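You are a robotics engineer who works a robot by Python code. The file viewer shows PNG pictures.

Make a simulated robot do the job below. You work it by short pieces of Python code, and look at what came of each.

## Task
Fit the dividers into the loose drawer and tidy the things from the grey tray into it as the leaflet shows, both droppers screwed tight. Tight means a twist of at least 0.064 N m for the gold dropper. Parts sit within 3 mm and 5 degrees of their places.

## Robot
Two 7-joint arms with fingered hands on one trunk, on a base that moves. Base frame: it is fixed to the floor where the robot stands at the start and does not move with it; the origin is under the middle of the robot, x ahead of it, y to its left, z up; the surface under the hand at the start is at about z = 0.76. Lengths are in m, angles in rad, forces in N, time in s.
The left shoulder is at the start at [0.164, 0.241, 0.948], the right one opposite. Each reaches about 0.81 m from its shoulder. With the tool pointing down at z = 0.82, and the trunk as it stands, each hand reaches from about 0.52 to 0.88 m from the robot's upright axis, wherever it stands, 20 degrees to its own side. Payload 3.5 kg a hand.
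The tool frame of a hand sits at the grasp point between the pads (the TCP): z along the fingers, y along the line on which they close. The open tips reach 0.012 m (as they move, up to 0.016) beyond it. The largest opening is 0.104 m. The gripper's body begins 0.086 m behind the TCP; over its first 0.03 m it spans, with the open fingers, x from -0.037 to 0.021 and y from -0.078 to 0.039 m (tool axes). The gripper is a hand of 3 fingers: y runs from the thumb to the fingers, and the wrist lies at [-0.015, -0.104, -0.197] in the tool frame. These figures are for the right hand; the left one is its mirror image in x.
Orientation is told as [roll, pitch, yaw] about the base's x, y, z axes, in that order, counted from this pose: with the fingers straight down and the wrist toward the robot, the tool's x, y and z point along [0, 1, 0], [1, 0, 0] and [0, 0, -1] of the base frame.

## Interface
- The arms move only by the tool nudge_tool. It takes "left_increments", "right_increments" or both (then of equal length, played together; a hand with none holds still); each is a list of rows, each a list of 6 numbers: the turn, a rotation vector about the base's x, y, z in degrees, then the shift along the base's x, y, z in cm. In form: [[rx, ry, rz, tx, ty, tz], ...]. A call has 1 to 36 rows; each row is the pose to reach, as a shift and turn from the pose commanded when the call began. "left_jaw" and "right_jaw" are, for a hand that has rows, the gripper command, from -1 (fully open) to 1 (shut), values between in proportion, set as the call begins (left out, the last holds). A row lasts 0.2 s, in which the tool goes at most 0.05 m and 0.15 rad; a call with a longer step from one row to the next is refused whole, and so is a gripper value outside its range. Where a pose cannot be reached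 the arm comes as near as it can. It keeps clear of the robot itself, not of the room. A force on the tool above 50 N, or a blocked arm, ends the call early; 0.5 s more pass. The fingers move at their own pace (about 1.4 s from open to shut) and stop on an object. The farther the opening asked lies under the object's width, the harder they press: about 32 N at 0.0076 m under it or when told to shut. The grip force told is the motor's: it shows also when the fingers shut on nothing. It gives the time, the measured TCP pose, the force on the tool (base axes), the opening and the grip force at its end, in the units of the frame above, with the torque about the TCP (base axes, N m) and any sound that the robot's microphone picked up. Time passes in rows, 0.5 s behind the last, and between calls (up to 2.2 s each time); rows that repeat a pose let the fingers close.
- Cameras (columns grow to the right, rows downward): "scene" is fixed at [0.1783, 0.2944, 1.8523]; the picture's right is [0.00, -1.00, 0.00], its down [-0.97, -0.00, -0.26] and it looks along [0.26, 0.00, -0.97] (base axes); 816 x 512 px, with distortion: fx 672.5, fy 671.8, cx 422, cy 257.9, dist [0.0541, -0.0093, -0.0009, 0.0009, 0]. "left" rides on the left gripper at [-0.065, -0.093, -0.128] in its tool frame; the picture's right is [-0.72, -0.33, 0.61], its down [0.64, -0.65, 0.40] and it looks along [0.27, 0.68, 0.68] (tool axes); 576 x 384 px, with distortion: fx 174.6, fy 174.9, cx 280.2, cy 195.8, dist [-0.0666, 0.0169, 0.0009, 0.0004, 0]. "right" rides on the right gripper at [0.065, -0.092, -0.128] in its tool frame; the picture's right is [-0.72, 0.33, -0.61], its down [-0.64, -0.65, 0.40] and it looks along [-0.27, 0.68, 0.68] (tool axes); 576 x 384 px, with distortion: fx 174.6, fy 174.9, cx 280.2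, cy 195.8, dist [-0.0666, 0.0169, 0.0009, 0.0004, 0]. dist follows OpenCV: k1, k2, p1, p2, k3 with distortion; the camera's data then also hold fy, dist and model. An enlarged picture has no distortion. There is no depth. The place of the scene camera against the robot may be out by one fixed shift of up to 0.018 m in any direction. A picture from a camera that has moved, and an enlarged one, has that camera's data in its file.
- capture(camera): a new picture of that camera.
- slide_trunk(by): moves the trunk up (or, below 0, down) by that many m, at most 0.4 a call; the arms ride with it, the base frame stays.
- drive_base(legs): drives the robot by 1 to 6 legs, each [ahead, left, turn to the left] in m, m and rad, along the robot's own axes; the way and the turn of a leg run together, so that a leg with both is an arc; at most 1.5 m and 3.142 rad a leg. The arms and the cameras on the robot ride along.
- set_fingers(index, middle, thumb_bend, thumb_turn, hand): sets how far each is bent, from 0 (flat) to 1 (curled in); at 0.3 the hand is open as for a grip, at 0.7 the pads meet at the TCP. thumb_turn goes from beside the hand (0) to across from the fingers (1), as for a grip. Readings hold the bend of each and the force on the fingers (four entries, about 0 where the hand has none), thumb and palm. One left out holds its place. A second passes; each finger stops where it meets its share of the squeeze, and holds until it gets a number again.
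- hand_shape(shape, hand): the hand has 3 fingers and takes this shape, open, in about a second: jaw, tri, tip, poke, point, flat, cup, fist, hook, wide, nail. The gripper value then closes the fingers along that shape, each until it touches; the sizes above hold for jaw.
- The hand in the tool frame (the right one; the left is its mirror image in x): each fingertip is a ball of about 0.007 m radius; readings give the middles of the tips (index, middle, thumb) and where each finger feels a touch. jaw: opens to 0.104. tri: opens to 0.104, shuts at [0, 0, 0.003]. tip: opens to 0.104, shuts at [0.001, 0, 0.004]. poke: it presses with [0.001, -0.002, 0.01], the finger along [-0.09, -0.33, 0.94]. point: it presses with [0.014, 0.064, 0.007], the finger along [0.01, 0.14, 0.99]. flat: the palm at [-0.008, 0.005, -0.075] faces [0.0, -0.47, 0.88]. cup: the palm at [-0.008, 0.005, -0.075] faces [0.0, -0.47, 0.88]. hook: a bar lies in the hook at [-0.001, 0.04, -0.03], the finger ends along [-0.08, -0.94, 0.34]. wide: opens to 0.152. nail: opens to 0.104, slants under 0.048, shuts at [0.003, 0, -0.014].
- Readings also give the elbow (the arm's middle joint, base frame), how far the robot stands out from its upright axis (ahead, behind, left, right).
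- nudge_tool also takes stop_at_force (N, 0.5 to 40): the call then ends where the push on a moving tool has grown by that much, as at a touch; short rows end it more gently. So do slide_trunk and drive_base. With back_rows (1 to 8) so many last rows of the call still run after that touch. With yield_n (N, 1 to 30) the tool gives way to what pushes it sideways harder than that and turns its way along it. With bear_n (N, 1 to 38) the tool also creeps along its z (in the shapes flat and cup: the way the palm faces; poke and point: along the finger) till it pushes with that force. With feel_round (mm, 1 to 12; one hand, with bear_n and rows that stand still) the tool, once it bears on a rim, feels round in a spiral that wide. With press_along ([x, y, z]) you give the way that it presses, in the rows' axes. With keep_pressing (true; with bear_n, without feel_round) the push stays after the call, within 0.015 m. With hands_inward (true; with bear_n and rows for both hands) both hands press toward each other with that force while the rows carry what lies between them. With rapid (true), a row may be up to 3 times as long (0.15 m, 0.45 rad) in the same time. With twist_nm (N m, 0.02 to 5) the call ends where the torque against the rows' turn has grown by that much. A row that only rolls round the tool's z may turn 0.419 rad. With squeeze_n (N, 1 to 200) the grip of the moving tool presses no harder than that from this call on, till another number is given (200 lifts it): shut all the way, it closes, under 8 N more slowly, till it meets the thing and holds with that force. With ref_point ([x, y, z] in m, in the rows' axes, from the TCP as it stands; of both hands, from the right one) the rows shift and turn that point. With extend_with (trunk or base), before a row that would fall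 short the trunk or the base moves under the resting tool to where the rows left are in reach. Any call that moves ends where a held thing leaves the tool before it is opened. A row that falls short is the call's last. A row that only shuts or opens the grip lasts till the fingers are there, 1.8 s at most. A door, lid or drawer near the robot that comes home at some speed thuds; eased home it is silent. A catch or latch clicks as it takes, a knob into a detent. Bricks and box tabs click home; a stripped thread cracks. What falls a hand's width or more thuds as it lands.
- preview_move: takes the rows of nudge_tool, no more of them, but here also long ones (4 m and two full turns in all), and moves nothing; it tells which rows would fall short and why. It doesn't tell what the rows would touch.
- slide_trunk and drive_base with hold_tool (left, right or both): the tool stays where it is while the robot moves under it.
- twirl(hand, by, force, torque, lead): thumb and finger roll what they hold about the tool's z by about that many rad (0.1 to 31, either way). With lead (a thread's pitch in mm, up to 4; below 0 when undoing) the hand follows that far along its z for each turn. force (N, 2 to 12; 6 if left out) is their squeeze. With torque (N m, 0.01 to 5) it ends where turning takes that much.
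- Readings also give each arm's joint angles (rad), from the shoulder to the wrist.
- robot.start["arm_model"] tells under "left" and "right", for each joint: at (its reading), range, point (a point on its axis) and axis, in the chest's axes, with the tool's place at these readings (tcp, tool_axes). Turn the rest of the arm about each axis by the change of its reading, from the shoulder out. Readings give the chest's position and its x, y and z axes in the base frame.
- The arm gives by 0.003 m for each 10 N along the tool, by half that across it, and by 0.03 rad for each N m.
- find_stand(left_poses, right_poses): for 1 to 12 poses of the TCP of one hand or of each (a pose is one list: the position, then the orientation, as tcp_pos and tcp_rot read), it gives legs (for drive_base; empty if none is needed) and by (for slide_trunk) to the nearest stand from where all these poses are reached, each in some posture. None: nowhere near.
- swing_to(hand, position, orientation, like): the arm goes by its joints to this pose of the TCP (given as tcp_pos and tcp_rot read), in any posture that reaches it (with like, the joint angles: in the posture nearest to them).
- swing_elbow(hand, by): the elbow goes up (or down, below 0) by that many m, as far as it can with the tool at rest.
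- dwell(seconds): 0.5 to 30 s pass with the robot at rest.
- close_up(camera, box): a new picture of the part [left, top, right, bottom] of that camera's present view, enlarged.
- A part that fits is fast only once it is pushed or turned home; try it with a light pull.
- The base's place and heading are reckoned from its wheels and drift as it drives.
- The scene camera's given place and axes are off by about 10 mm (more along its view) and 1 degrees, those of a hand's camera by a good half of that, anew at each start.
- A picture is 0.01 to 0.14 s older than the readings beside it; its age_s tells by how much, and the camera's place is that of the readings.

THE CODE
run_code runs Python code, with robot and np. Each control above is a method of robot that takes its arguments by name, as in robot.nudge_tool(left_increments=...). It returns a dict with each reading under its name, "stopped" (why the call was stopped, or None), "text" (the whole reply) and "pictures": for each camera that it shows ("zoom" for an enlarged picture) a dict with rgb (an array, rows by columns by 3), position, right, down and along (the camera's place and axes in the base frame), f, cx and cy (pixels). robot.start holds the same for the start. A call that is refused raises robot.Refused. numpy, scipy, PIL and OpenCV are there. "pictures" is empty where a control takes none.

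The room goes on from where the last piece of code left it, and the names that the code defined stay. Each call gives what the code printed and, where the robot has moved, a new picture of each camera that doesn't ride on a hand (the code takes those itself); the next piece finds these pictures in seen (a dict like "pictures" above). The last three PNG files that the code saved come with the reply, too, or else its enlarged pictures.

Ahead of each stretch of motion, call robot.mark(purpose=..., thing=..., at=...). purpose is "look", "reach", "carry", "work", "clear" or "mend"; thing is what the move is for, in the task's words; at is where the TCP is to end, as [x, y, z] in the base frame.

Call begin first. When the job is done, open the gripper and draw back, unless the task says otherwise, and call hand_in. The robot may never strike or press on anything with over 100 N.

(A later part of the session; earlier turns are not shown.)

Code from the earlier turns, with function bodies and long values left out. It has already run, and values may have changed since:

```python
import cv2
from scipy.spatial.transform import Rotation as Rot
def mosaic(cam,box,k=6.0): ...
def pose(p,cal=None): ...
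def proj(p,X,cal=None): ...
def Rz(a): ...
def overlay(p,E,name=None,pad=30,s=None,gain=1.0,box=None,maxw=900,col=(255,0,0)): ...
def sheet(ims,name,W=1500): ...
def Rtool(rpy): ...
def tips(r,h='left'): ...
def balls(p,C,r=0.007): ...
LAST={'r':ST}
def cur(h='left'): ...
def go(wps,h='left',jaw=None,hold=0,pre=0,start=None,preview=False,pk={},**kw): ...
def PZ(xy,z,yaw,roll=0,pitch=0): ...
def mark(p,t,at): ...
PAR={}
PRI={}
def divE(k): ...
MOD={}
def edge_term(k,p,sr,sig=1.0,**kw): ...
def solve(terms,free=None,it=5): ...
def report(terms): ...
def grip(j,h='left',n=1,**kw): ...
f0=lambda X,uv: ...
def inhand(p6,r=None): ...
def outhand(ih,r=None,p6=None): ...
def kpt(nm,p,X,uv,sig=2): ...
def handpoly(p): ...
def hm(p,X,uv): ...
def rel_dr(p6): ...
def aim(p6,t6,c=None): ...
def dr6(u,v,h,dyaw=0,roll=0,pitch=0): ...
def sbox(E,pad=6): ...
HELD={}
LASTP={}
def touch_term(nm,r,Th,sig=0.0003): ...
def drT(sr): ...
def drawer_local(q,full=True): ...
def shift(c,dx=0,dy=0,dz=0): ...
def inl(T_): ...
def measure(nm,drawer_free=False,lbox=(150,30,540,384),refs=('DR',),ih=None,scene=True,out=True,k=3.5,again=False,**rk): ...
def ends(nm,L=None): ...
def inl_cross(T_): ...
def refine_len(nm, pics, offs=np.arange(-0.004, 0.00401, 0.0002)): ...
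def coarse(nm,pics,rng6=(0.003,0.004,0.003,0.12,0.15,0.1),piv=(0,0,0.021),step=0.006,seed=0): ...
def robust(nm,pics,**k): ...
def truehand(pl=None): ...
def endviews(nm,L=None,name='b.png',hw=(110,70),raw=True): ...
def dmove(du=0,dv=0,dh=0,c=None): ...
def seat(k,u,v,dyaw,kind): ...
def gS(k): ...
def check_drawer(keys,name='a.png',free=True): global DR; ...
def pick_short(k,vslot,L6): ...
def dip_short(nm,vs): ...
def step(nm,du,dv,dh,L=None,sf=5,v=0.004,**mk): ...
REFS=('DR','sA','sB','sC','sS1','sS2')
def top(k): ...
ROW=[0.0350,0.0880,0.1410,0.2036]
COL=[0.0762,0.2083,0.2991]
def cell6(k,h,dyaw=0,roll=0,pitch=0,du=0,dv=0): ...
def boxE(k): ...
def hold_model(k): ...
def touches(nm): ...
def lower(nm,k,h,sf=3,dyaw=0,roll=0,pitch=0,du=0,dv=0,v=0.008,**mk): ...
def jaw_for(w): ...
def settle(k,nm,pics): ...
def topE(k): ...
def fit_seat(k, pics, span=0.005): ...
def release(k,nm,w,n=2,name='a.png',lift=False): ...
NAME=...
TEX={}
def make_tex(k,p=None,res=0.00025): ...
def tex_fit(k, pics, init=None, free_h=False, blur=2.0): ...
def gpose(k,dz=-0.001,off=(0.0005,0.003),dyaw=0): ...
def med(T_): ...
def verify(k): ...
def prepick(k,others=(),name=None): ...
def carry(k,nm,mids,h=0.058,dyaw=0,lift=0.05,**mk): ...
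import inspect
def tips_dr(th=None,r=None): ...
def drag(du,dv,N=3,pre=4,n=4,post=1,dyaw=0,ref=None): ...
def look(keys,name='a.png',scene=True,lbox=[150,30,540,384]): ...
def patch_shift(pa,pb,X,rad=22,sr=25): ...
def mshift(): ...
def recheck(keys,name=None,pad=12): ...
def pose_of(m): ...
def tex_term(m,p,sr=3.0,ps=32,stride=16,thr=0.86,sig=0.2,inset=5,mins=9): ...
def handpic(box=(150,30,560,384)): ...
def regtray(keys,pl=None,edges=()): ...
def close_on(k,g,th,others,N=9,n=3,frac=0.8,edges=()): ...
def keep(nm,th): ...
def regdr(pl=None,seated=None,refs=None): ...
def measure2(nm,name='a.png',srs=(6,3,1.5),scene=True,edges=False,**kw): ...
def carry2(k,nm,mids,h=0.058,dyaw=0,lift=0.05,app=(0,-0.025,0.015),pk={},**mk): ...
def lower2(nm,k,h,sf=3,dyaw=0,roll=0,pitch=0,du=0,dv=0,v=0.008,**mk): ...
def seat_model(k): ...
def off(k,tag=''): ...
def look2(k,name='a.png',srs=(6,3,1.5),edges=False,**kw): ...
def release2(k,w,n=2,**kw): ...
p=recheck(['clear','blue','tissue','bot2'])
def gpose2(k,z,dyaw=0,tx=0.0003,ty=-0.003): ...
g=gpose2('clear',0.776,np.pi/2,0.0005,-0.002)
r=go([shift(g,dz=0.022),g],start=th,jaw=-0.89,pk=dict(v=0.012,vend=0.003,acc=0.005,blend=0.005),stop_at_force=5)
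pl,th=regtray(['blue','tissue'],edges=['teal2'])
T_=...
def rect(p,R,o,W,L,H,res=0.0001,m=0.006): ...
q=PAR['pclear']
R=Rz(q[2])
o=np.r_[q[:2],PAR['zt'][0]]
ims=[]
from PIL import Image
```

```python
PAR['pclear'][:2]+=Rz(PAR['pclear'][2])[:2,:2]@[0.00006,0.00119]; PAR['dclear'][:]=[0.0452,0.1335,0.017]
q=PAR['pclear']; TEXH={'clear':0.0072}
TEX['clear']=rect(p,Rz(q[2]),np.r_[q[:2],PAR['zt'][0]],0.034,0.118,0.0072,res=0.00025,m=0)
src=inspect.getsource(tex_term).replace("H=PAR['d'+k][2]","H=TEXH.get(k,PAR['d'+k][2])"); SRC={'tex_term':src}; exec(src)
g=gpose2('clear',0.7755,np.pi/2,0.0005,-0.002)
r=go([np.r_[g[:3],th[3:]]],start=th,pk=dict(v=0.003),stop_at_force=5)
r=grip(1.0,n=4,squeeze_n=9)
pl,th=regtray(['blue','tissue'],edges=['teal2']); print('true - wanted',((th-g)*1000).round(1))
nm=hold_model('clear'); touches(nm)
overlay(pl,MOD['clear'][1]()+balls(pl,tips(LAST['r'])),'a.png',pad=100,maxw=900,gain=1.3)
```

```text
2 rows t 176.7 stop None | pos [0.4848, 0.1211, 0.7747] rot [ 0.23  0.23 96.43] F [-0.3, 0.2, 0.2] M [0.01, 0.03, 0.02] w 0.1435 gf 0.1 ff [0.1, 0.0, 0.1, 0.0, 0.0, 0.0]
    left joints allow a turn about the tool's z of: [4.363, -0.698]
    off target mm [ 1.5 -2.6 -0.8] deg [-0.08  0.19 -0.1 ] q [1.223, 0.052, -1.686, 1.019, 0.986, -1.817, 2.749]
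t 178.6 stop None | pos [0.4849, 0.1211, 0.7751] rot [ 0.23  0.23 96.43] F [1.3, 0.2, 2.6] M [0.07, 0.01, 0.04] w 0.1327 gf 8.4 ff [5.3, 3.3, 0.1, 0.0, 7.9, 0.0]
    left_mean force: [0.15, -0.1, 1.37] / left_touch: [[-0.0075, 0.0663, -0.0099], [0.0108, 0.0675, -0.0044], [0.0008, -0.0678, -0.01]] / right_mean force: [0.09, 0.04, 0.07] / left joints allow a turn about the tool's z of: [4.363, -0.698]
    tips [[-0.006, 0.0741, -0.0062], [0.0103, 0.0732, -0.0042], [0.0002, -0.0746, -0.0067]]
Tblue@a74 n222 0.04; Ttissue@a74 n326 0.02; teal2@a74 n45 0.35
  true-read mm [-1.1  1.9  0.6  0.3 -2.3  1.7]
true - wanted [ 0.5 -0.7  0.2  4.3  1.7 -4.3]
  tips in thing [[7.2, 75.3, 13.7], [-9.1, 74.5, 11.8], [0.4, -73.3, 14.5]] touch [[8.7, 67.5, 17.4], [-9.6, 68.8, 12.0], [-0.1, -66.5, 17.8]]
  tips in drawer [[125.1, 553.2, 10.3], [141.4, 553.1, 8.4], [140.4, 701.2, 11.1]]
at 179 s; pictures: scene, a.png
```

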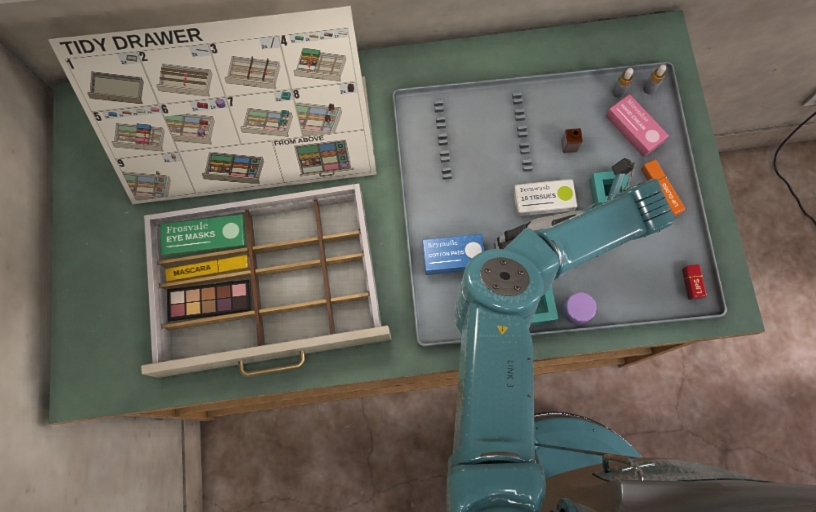

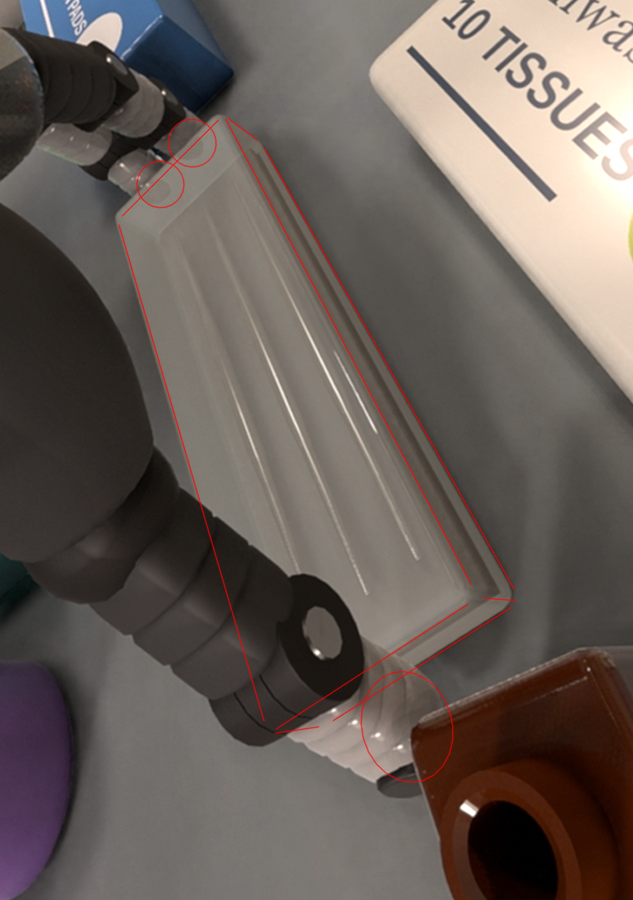

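```python
keep(nm,th); pl0=pl
mark('carry',NAME['clear'],aim(PAR[nm],cell6('clear',0.04),th))
r=go([shift(cur(),dz=0.016)],pk=dict(v=0.007,vend=0.003)); print(r['left_fingertips'])
pl,th=regtray(['blue','tissue'],edges=['teal2']); PAR[nm][:]=outhand(HELD[nm],p6=th)
def img_shift(pa,pb,uv,rad=30,sr=20):
    u,v=np.round(uv).astype(int); A=pa['rgb'][v-rad:v+rad,u-rad:u+rad]; B=pb['rgb'][v-rad-sr:v+rad+sr,u-rad-sr:u+rad+sr]
    c=cv2.matchTemplate(B,A,cv2.TM_CCOEFF_NORMED); j,i=np.unravel_index(c.argmax(),c.shape); return (i-sr,j-sr,round(float(c.max()),2))
Ro=Rot.from_euler('xyz',PAR[nm][3:]).as_matrix()
for X in ([0.012,-0.055,0.0072],[0,-0.055,0.0072],[0.0226,0.066,0.017],[-0.0226,0.066,0.017],[0.0226,-0.066,0.0]):
    print(X,img_shift(pl0,pl,proj(pl,Ro@X+PAR[nm][:3])[0]))
overlay(pl,MOD[nm][1](),'a.png',pad=100,maxw=900,gain=1.3)
```

```text
in hand [ 0.9 -1.2  7.7] [  0.1   -0.25 -89.75]
3 rows t 179.6 stop None | pos [0.4852, 0.1217, 0.7905] rot [ 0.23  0.23 96.43] F [0.1, -0.6, 0.1] M [0.01, -0.04, -0.01] w 0.1307 gf 8.7 ff [4.9, 3.3, 0.1, 0.0, 7.6, 0.1]
    left_touch: [[-0.0062, 0.067, -0.0093], [0.0108, 0.0672, -0.0045], [-0.0002, -0.0687, -0.0089]] / left joints allow a turn about the tool's z of: [4.538, -0.873]
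    off target mm [ 0.3  0.6 -0.6] deg [0. 0. 0.] q [1.264, 0.072, -1.698, 1.075, 1.028, -1.843, 2.772]
[[-0.006, 0.0741, -0.0062], [0.0103, 0.0732, -0.0042], [0.0002, -0.0746, -0.0067]]
Tblue@a75 n220 0.04; Ttissue@a75 n314 0.02; teal2@a75 n45 0.46
  true-read mm [-0.8  1.1  1.  -1.1 -2.   1.9]
[0.012, -0.055, 0.0072] (np.int64(0), np.int64(1), 0.96)
[0, -0.055, 0.0072] (np.int64(0), np.int64(-1), 0.98)
[0.0226, 0.066, 0.017] (np.int64(20), np.int64(8), 0.68)
[-0.0226, 0.066, 0.017] (np.int64(2), np.int64(1), 0.92)
[0.0226, -0.066, 0.0] (np.int64(-1), np.int64(2), 0.77)
at 180 s; pictures: scene, a.png
```

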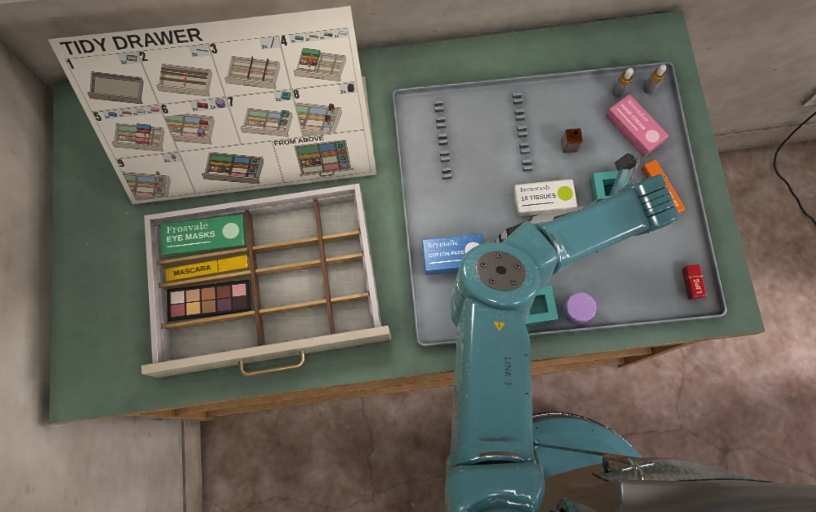

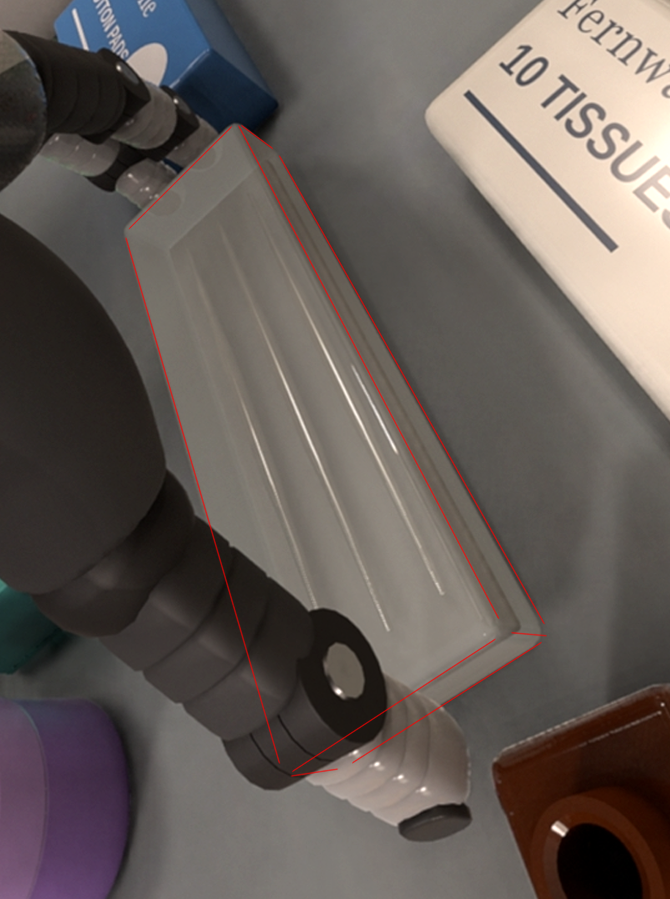

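```python
def measure3(nm,name='a.png',**kw):
    # rigid in the hand: place from the hand picture's registration only
    pl,th=regdr(**kw); PAR[nm][:]=outhand(HELD[nm],p6=th); print('  u,v,h,roll,pitch,yaw',rel_dr(PAR[nm])); touches(nm)
    E=MOD[nm][1](); Er=sum([MOD[k_][1]() for k_ in REFS],[]); ps_=mosaic('scene',sbox(E,14)); LASTP['s']=ps_
    uv=proj(pl,np.array([e[i] for e in E for i in (0,1)])); H,W=pl['rgb'].shape[:2]; pad=130
    sheet([overlay(pl,E+Er,box=[max(0,uv[:,0].min()-pad),max(0,uv[:,1].min()-pad),min(W,uv[:,0].max()+pad),min(H,uv[:,1].max()+pad)],maxw=750,gain=1.3),overlay(ps_,E+Er,maxw=650,gain=1.3)],name,W=1450); return th
c0=th; h6=aim(PAR[nm],cell6('clear',0.064),c0); print(h6)
wps=[shift(c0,dz=0.065),np.r_[0.42,0.36,0.872,0,0,(c0[5]+h6[5])/2],shift(h6,0.012,-0.04,0.018),h6]
rr=go(wps,start=c0,preview=True,pk=dict(blend=0.03,v=0.035))
if 'every row' in rr['text']:
    r=go(wps,start=c0,pk=dict(blend=0.03,v=0.035)); th=measure3(nm)
```

```text
[0.3218 0.6547 0.8431 0.0043 0.0017 1.7414]
21 rows: every row is in reach

21 rows t 184.2 stop None | pos [0.3216, 0.6525, 0.8432] rot [ 0.    0.   99.52] F [0.2, -0.1, -0.8] M [-0.03, 0.02, 0.03] w 0.1315 gf 8.8 ff [4.5, 4.2, 0.0, 0.0, 8.0, 0.0]
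    left_touch: [[-0.006, 0.0674, -0.0095], [0.0111, 0.0667, -0.0044], [-0.0003, -0.0665, -0.0079]] / left joints allow a turn about the tool's z of: [1.222, -1.571]
    off target mm [-0.2 -2.2  0.1] deg [-0.25 -0.1  -0.25] q [1.452, 1.545, -1.936, 1.63, 0.862, -1.246, 2.145]
Tsgreen@a76 n480 0.02; Tsmasc@a76 n148 0.08; Tspal@a76 n450 0.03; DR@a76 n411 1.08; sA@a76 n167 1.39; sB@a76 n207 0.25; sC@a76 n205 0.47; sS1@a76 n206 0.40
  true-read mm [-0.5 -0.  -0.4 -5.  -3.   0.7]
  u,v,h,roll,pitch,yaw [204.59  78.27  63.68   0.27  -0.53  -0.22]
  tips in thing [[7.2, 75.3, 13.7], [-9.1, 74.5, 11.8], [1.0, -72.5, 14.9]] touch [[7.2, 68.6, 17.0], [-9.9, 68.0, 12.0], [0.9, -65.2, 15.7]]
  tips in drawer [[197.2, 3.0, 77.8], [213.5, 3.8, 75.7], [204.0, 150.9, 78.2]]
at 184 s; pictures: scene, a.png
```

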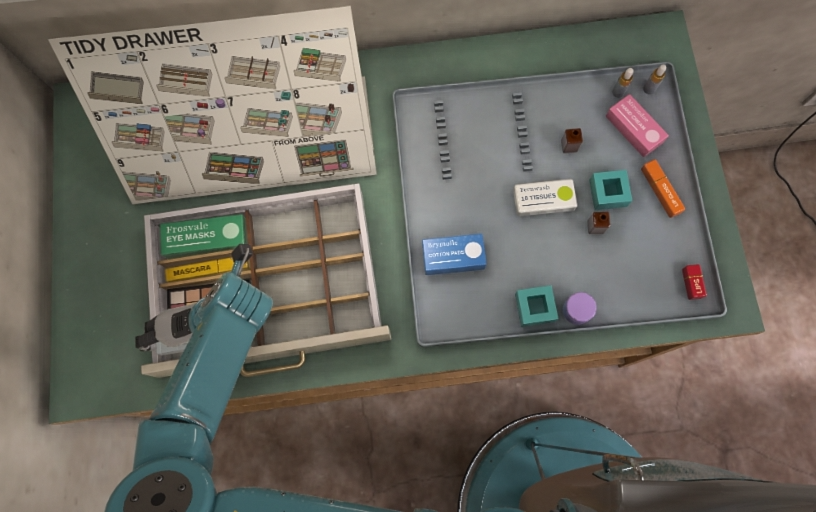

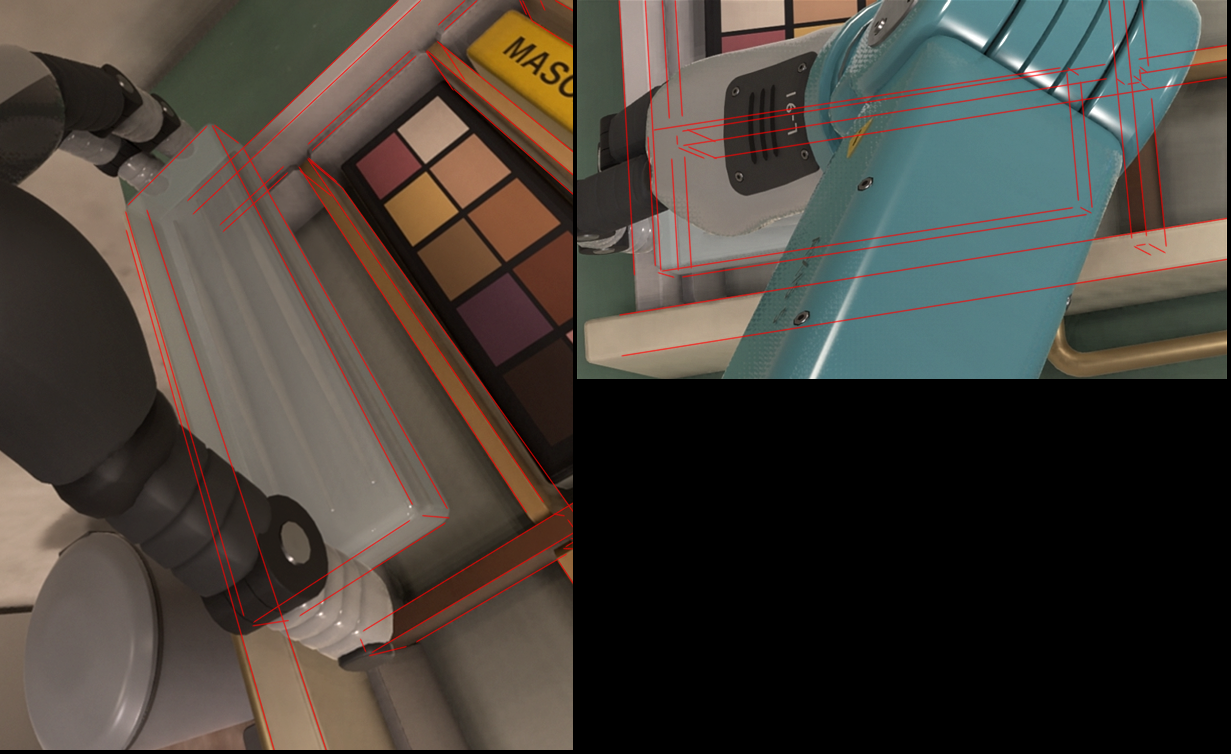

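```python
print(PAR['sC'],{k:PAR[k] for k in PAR if k.startswith('dL') or k in ('dA','dlong','DRd')})
def tips_at(nm,p6):
    th=truehand(); w=aim(PAR[nm],p6,th); return tips_dr(w)
ro=np.radians(7.5); t=tips_at(nm,cell6('clear',0.033,0,ro,0,0,-0.0002)); print(t)
h=0.033+(54.3-t[:2,2].min())/1000; print(h,tips_at(nm,cell6('clear',h,0,ro,0,0,-0.0002)))
c0=truehand(); w1=aim(PAR[nm],cell6('clear',0.048,0,ro*0.8),c0); w2=aim(PAR[nm],cell6('clear',h+0.001,0,ro,0,0,-0.0002),c0)
r=go([w1,w2],start=c0,pk=dict(v=0.008,w=0.05,blend=0.004,vend=0.002),stop_at_force=3)
th=measure3(nm)
```

```text
[0.1742 0.1666] {}
[[196.35   3.11  56.43]
 [212.66   3.68  54.41]
 [202.59 149.87  38.3 ]]
0.03289 [[196.35   3.11  56.32]
 [212.66   3.68  54.3 ]
 [202.59 149.87  38.19]]
5 rows t 185.9 stop None | pos [0.3214, 0.6548, 0.8131] rot [ 0.57 -7.45 99.64] F [-0.3, 0.3, -0.3] M [0.0, -0.03, 0.04] w 0.132 gf 8.7 ff [4.9, 5.1, 0.0, 0.0, 9.2, 0.1]
    left_touch: [[-0.0056, 0.0685, -0.0099], [0.0116, 0.0673, -0.0043], [0.0009, -0.0668, -0.0092]] / left joints allow a turn about the tool's z of: [1.396, -1.571]
    off target mm [-0.5  0.9  0. ] deg [ 0.29 -0.05 -0.14] q [1.363, 1.428, -1.984, 1.58, 0.752, -1.276, 2.318]
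Tsgreen@a77 n446 0.02; Tsmasc@a77 n148 0.15; Tspal@a77 n450 0.03; DR@a77 n355 1.04; sA@a77 n114 1.73; sB@a77 n183 0.30; sC@a77 n182 0.44; sS1@a77 n175 0.46
  true-read mm [-0.7  0.1  0.2 -2.7  0.5  2.8]
  u,v,h,roll,pitch,yaw [204.61  74.87  34.06   7.52   0.14   0.04]
  tips in thing [[7.2, 75.4, 14.6], [-9.1, 74.5, 11.8], [1.0, -72.5, 14.9]] touch [[6.8, 69.7, 17.4], [-10.4, 68.6, 11.9], [-0.2, -65.5, 17.0]]
  tips in drawer [[197.4, 2.0, 58.4], [213.7, 2.6, 55.5], [203.5, 148.7, 39.3]]
at 186 s; pictures: scene, a.png
```

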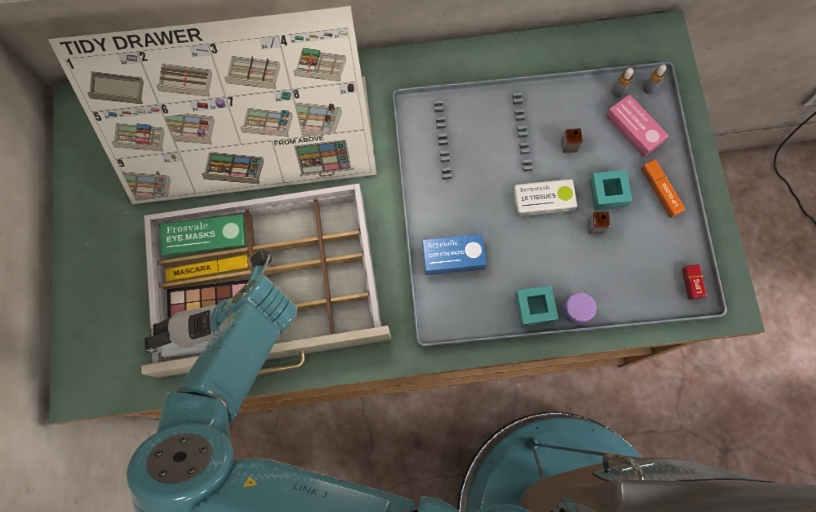

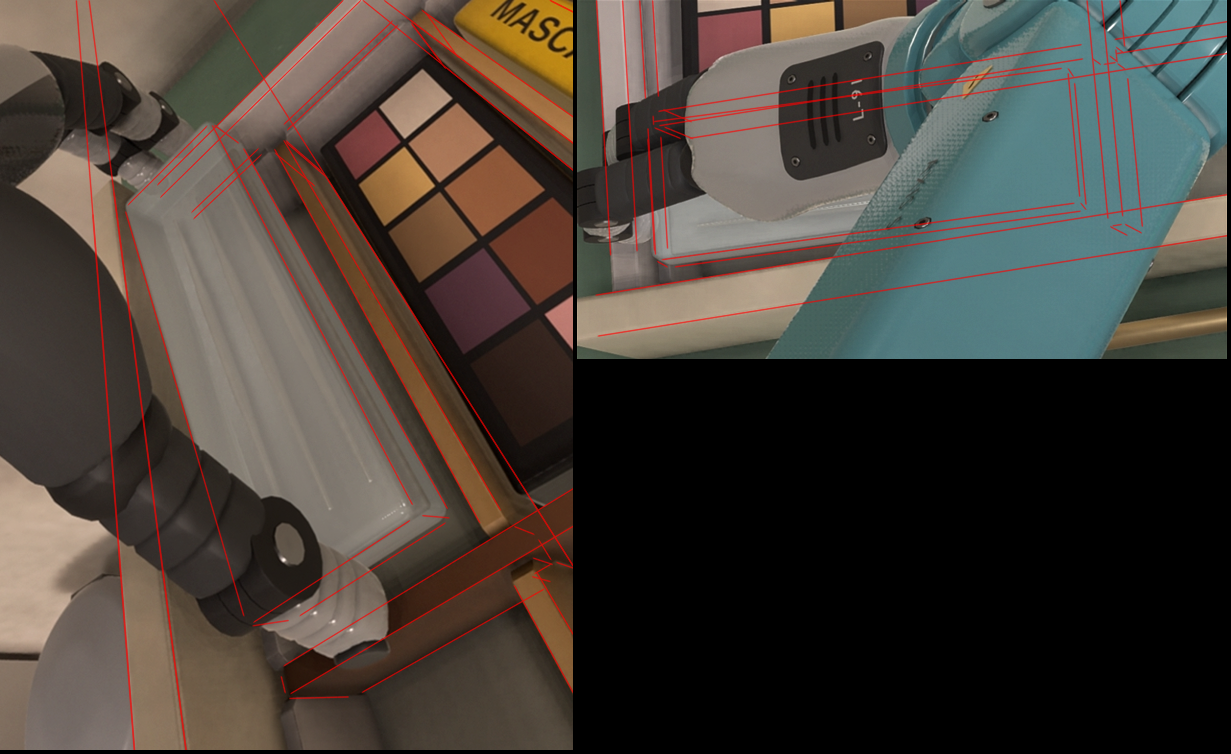

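```python
r=go([dmove(-0.0011,0.0014,-0.0012)],pk=dict(v=0.003),stop_at_force=3)
th=measure3(nm)
```

```text
1 rows t 186.4 stop None | pos [0.3226, 0.6542, 0.8111] rot [ 0.57 -7.45 99.64] F [0.4, -1.1, -0.6] M [-0.01, 0.01, -0.02] w 0.132 gf 8.6 ff [4.8, 5.0, 0.1, 0.0, 9.1, 0.0]
    left_touch: [[-0.0054, 0.0682, -0.0099], [0.0106, 0.0678, -0.0039], [0.0006, -0.0673, -0.0094]] / left joints allow a turn about the tool's z of: [1.396, -1.571]
    off target mm [-0.1  0.6 -0.8] deg [0. 0. 0.] q [1.361, 1.422, -1.984, 1.576, 0.754, -1.274, 2.32]
Tsgreen@a78 n452 0.02; Tsmasc@a78 n148 0.15; Tspal@a78 n450 0.03; DR@a78 n352 1.16; sA@a78 n113 1.73; sB@a78 n183 0.33; sC@a78 n184 0.40; sS1@a78 n167 0.46
  true-read mm [-1.2  0.   1.2 -4.  -0.2  3. ]
  u,v,h,roll,pitch,yaw [204.01  75.61  33.1    7.56   0.06   0.04]
  tips in thing [[7.2, 75.4, 14.6], [-9.1, 74.5, 11.8], [1.0, -72.5, 14.9]] touch [[6.6, 69.4, 17.4], [-9.4, 69.1, 11.5], [0.1, -66.0, 17.2]]
  tips in drawer [[196.9, 2.8, 57.5], [213.1, 3.3, 54.6], [202.9, 149.5, 38.3]]
at 186 s; pictures: scene, a.png
```

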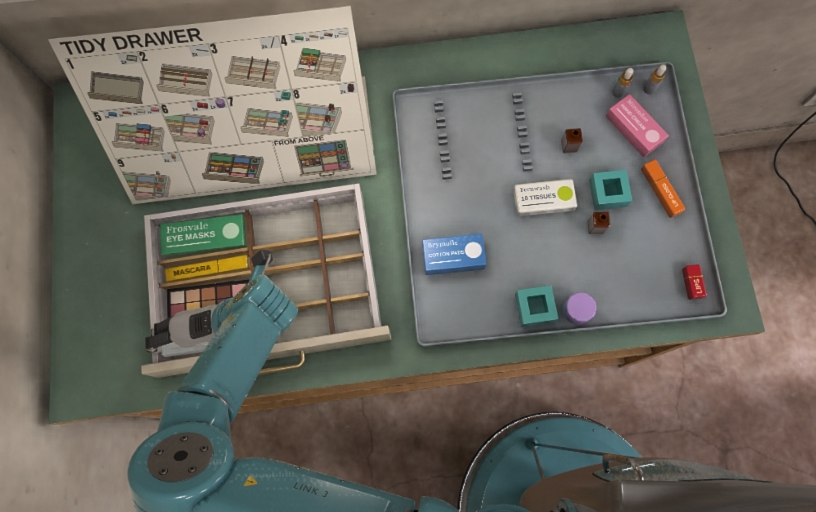

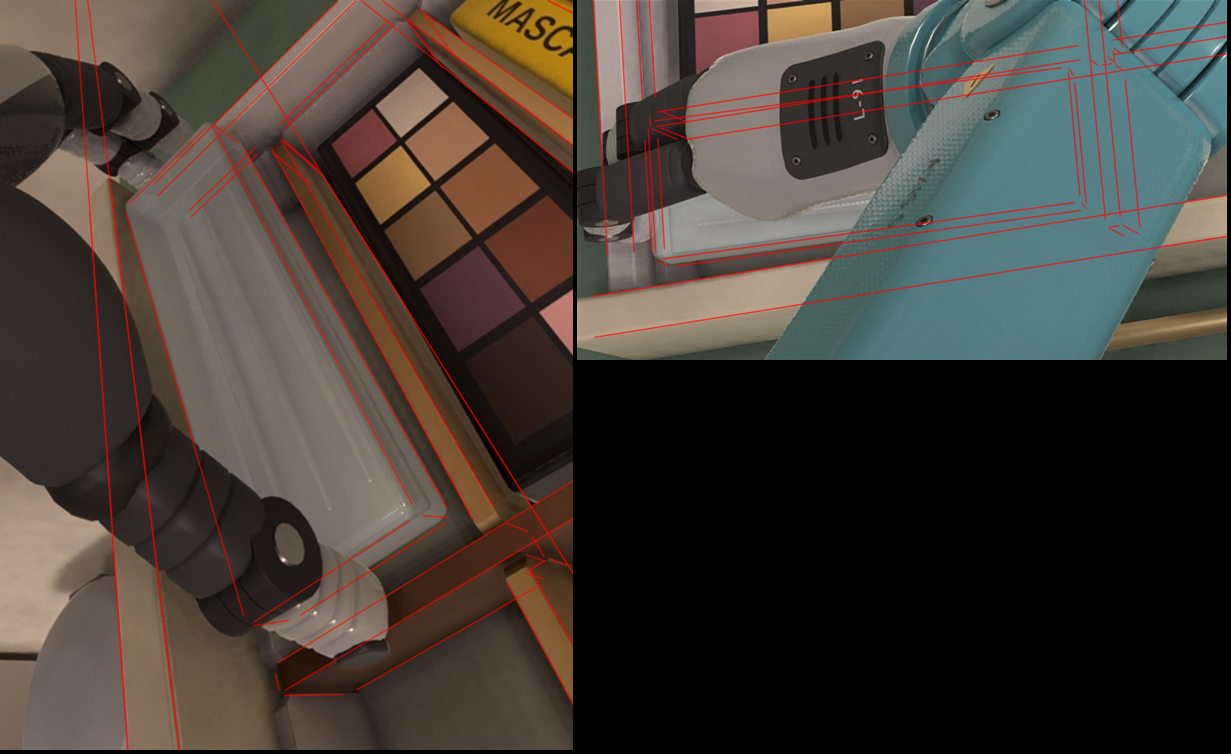

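```python
mark('clear',NAME['clear'],cur()); r=grip(-0.92,n=2); seat_model('clear')
pl,th=regdr()
def pinview(pics,name='a.png',u=None):
    q=PAR['sclear']; R=Rz(PAR['DRp'][2]+q[2]); o=dr6(q[0],q[1],0)[:3]; ims=[]
    for pp in pics:
        im=rect(pp,R,o,0.0452,0.1335,0.0072).astype(np.float32); lo,hi=np.percentile(im[120:-120,100:-100],[3,99.5]); im=np.clip((im-lo)*255/(hi-lo),0,255).astype(np.uint8).copy(); ny,nx=im.shape[:2]
        for y in (-120,0,120):
            for s in (-1,1): cv2.drawMarker(im,(nx//2+s*549,ny//2+y),(255,0,0),cv2.MARKER_CROSS,14,1)
        ims.append(im)
    Image.fromarray(np.vstack(ims)).save(name)
pinview([pl],'b.png')
overlay(pl,MOD['sclear'][1](),'a.png',pad=130,maxw=800,gain=1.3)
```

```text
t 187.8 stop None | pos [0.3226, 0.6542, 0.8112] rot [ 0.57 -7.45 99.64] F [1.1, 0.2, 0.1] M [-0.01, -0.01, -0.04] w 0.1463 gf 0.1 ff [0.0, 0.1, 0.0, 0.0, 0.0, 0.0]
    left_mean force: [-0.18, 0.04, -0.02] / right_mean force: [-0.03, 0.1, 0.1] / left joints allow a turn about the tool's z of: [1.396, -1.571]
    tips [[-0.0061, 0.0796, -0.0117], [0.0112, 0.0796, -0.0099], [-0.0008, -0.0821, -0.0123]]
Tsgreen@a79 n456 0.02; Tsmasc@a79 n148 0.15; Tspal@a79 n450 0.03; DR@a79 n366 1.06; sA@a79 n118 1.70; sB@a79 n183 0.31; sC@a79 n184 1.49; sS1@a79 n167 0.51
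  true-read mm [-0.7 -0.3  0.9 -4.1  0.2  2.9]
at 188 s; pictures: scene, b.png, a.png
```

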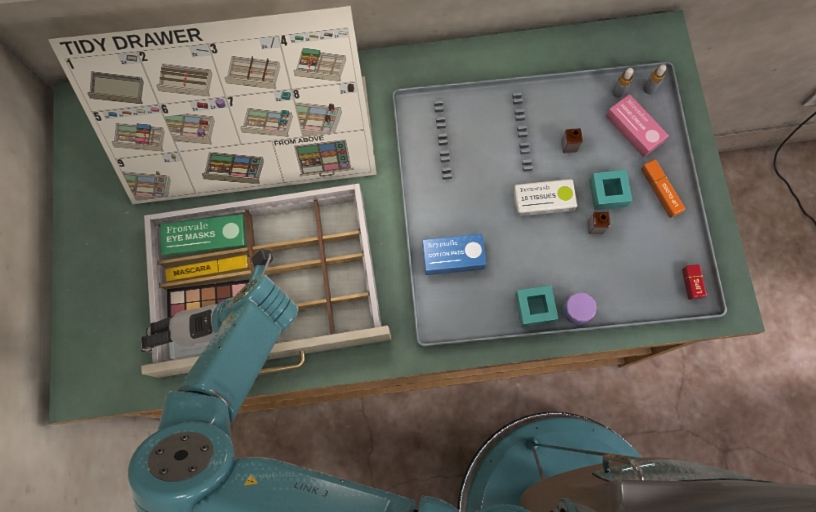

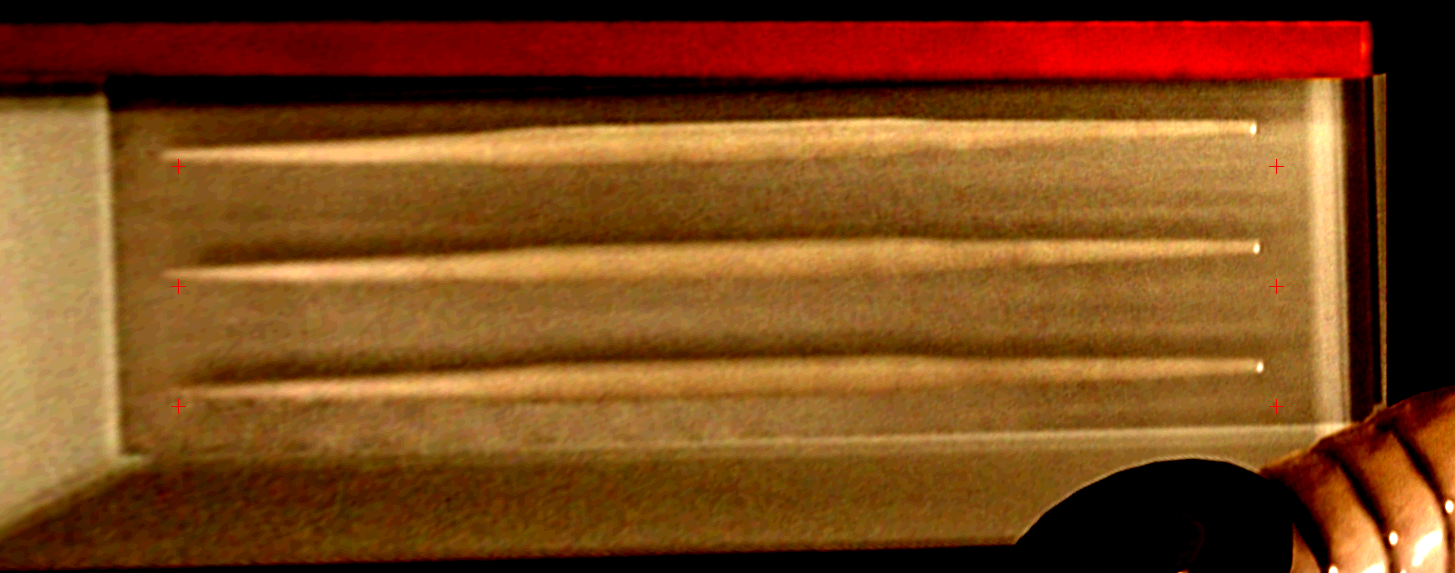

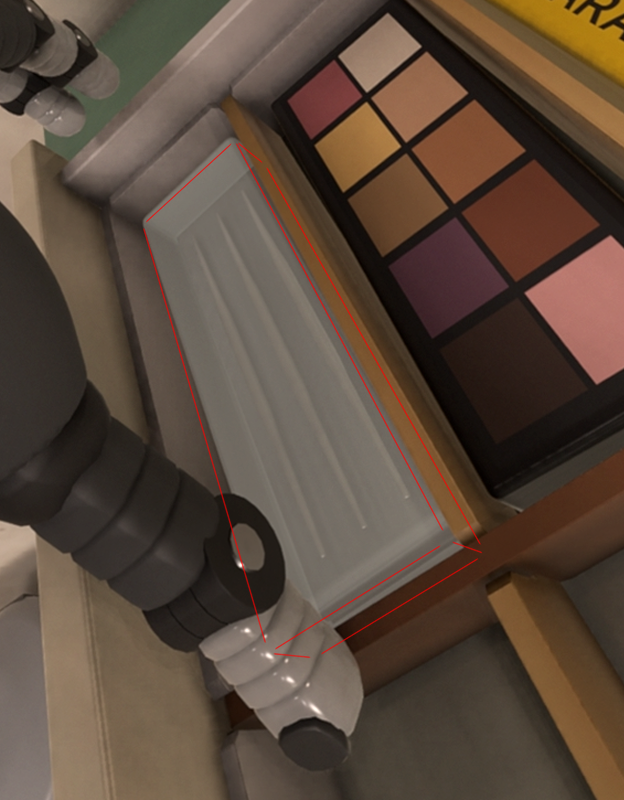

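```python
PAR['sclear'][:]=[ROW[3]-0.0025,COL[0]-0.00165,np.radians(1.46)]
t=tips_dr(); print(t); d=(np.array([201.1,76.0,17+9.5])-t[2])/1000; print(d)
mark('mend',NAME['clear'],dmove(*d))
r=go([dmove(d[0]*0.3,-0.03,0.001),dmove(d[0],d[1],d[2]+0.006),dmove(*d)],pk=dict(v=0.02,blend=0.01,vend=0.003))
pl,th=regdr(); print(tips_dr()); 
overlay(pl,MOD['sclear'][1]()+balls(pl,tips(LAST['r'])),'a.png',pad=130,maxw=800,gain=1.3); pinview([pl],'b.png')
```

```text
[[196.27  -1.59  62.52]
 [213.58  -1.87  60.84]
 [202.17 158.81  42.21]]
[-0.0011 -0.0828 -0.0157]
6 rows t 189.3 stop None | pos [0.3122, 0.7345, 0.7958] rot [ 0.69 -7.22 99.75] F [-0.3, -0.3, 0.7] M [0.02, 0.0, 0.05] w 0.1463 gf 0.0 ff [0.1, 0.1, 0.0, 0.0, 0.1, 0.0]
    left joints allow a turn about the tool's z of: [1.047, -0.873]
    off target mm [ 3.  -1.4  0.3] deg [0.11 0.23 0.11] q [1.381, 1.375, -2.122, 1.236, 0.866, -0.986, 2.168]
Tsgreen@a80 n132 0.03; Tsmasc@a80 n132 0.04; Tspal@a80 n408 0.02; DR@a80 n239 1.36; sA@a80 n52 2.67; sB@a80 n110 0.62; sC@a80 n90 2.16
  true-read mm [-1.8  0.5  0.2 -5.5 -2.6  0.5]
[[193.43 -83.47  46.34]
 [210.74 -83.76  44.67]
 [199.4   76.95  26.23]]
at 189 s; pictures: scene, a.png, b.png
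```

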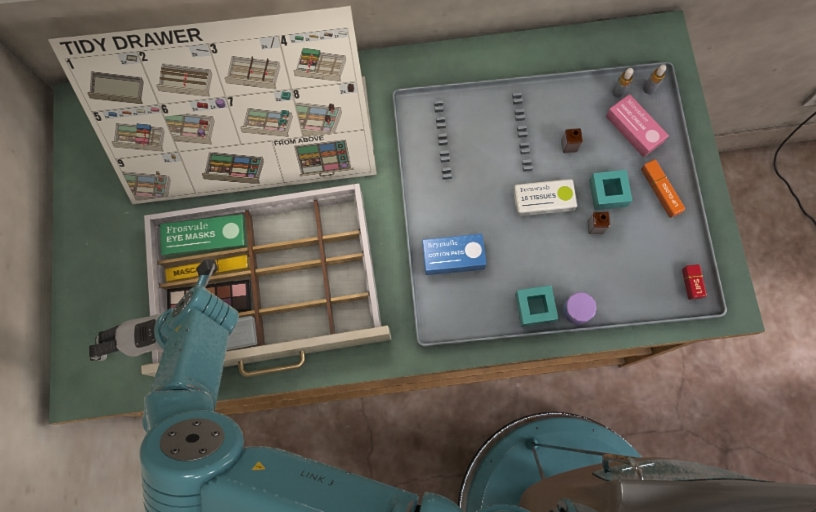

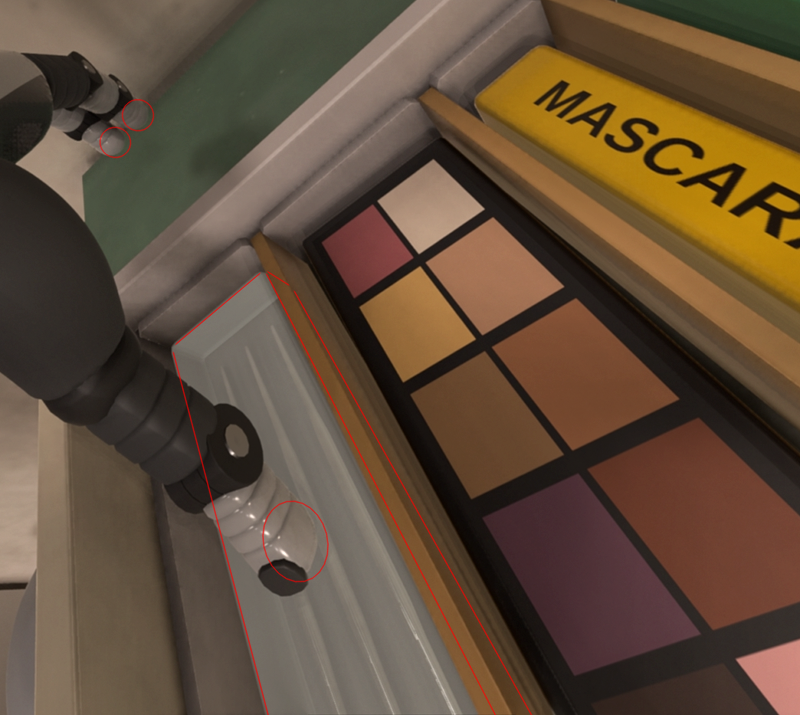

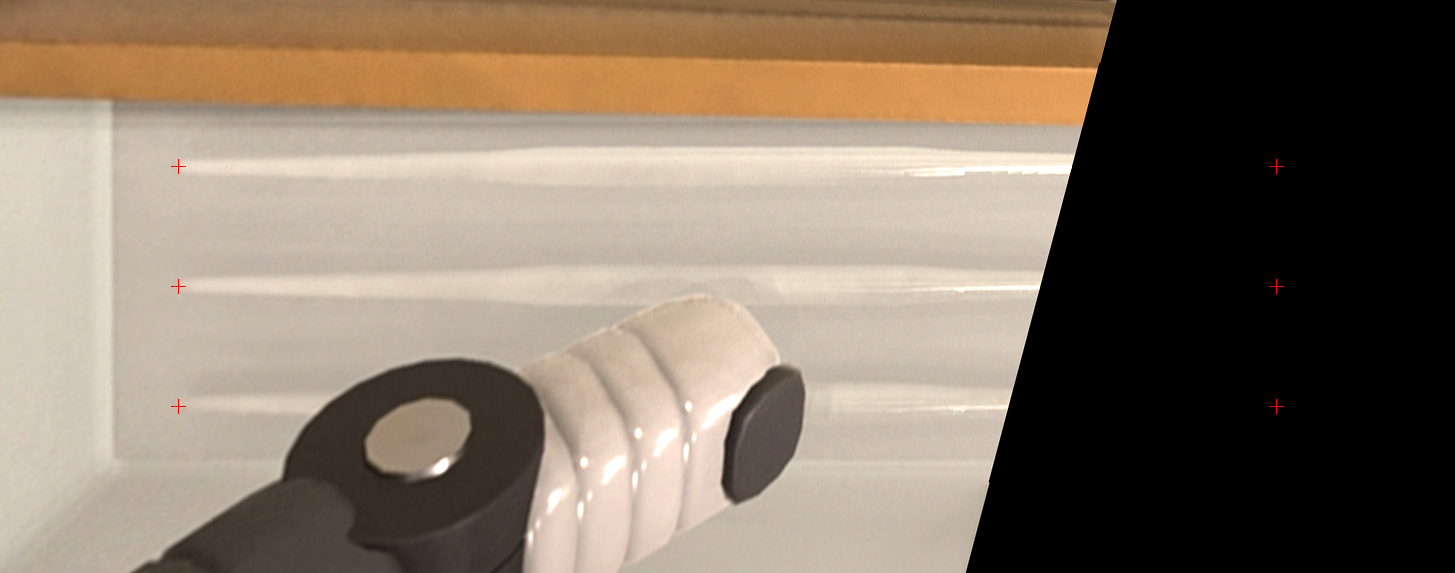

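```python
ps0=mosaic('scene',[190,300,275,365]); pinview([ps0],'c.png')
r=drag(0.0042,0.0024,N=3,pre=4,n=4,post=1)
pl,th=regdr(); print(tips_dr()); ps1=mosaic('scene',[190,300,275,365])
PAR['sclear'][:]=[ROW[3],COL[0],0]
pinview([pl,ps1],'b.png')
```

```text
t 191.4 stop None | pos [0.3065, 0.7323, 0.7926] rot [ 0.69 -7.05 99.92] F [0.9, 1.0, 2.8] M [-0.2, -0.02, 0.06] w 0.1463 gf 0.1 ff [0.0, 0.0, 0.1, 0.0, 2.5, 0.0]
    left_touch: [-, -, [-0.0004, -0.083, -0.0062]] / left joints allow a turn about the tool's z of: [1.92, -0.873]
   tips [[-0.0061, 0.0796, -0.0117], [0.0112, 0.0796, -0.0099], [0.0002, -0.0807, -0.0132]]
Tsgreen@a81 n122 0.03; Tsmasc@a81 n132 0.03; Tspal@a81 n408 0.03; DR@a81 n221 1.55; sA@a81 n48 2.71; sB@a81 n107 0.60; sC@a81 n100 2.37
  true-read mm [ 0.   0.  -0.4 -6.7 -1.5 -0.7]
[[197.86 -81.6   42.29]
 [215.17 -81.85  40.59]
 [204.53  77.64  23.9 ]]
at 191 s; pictures: scene, c.png, b.png
```

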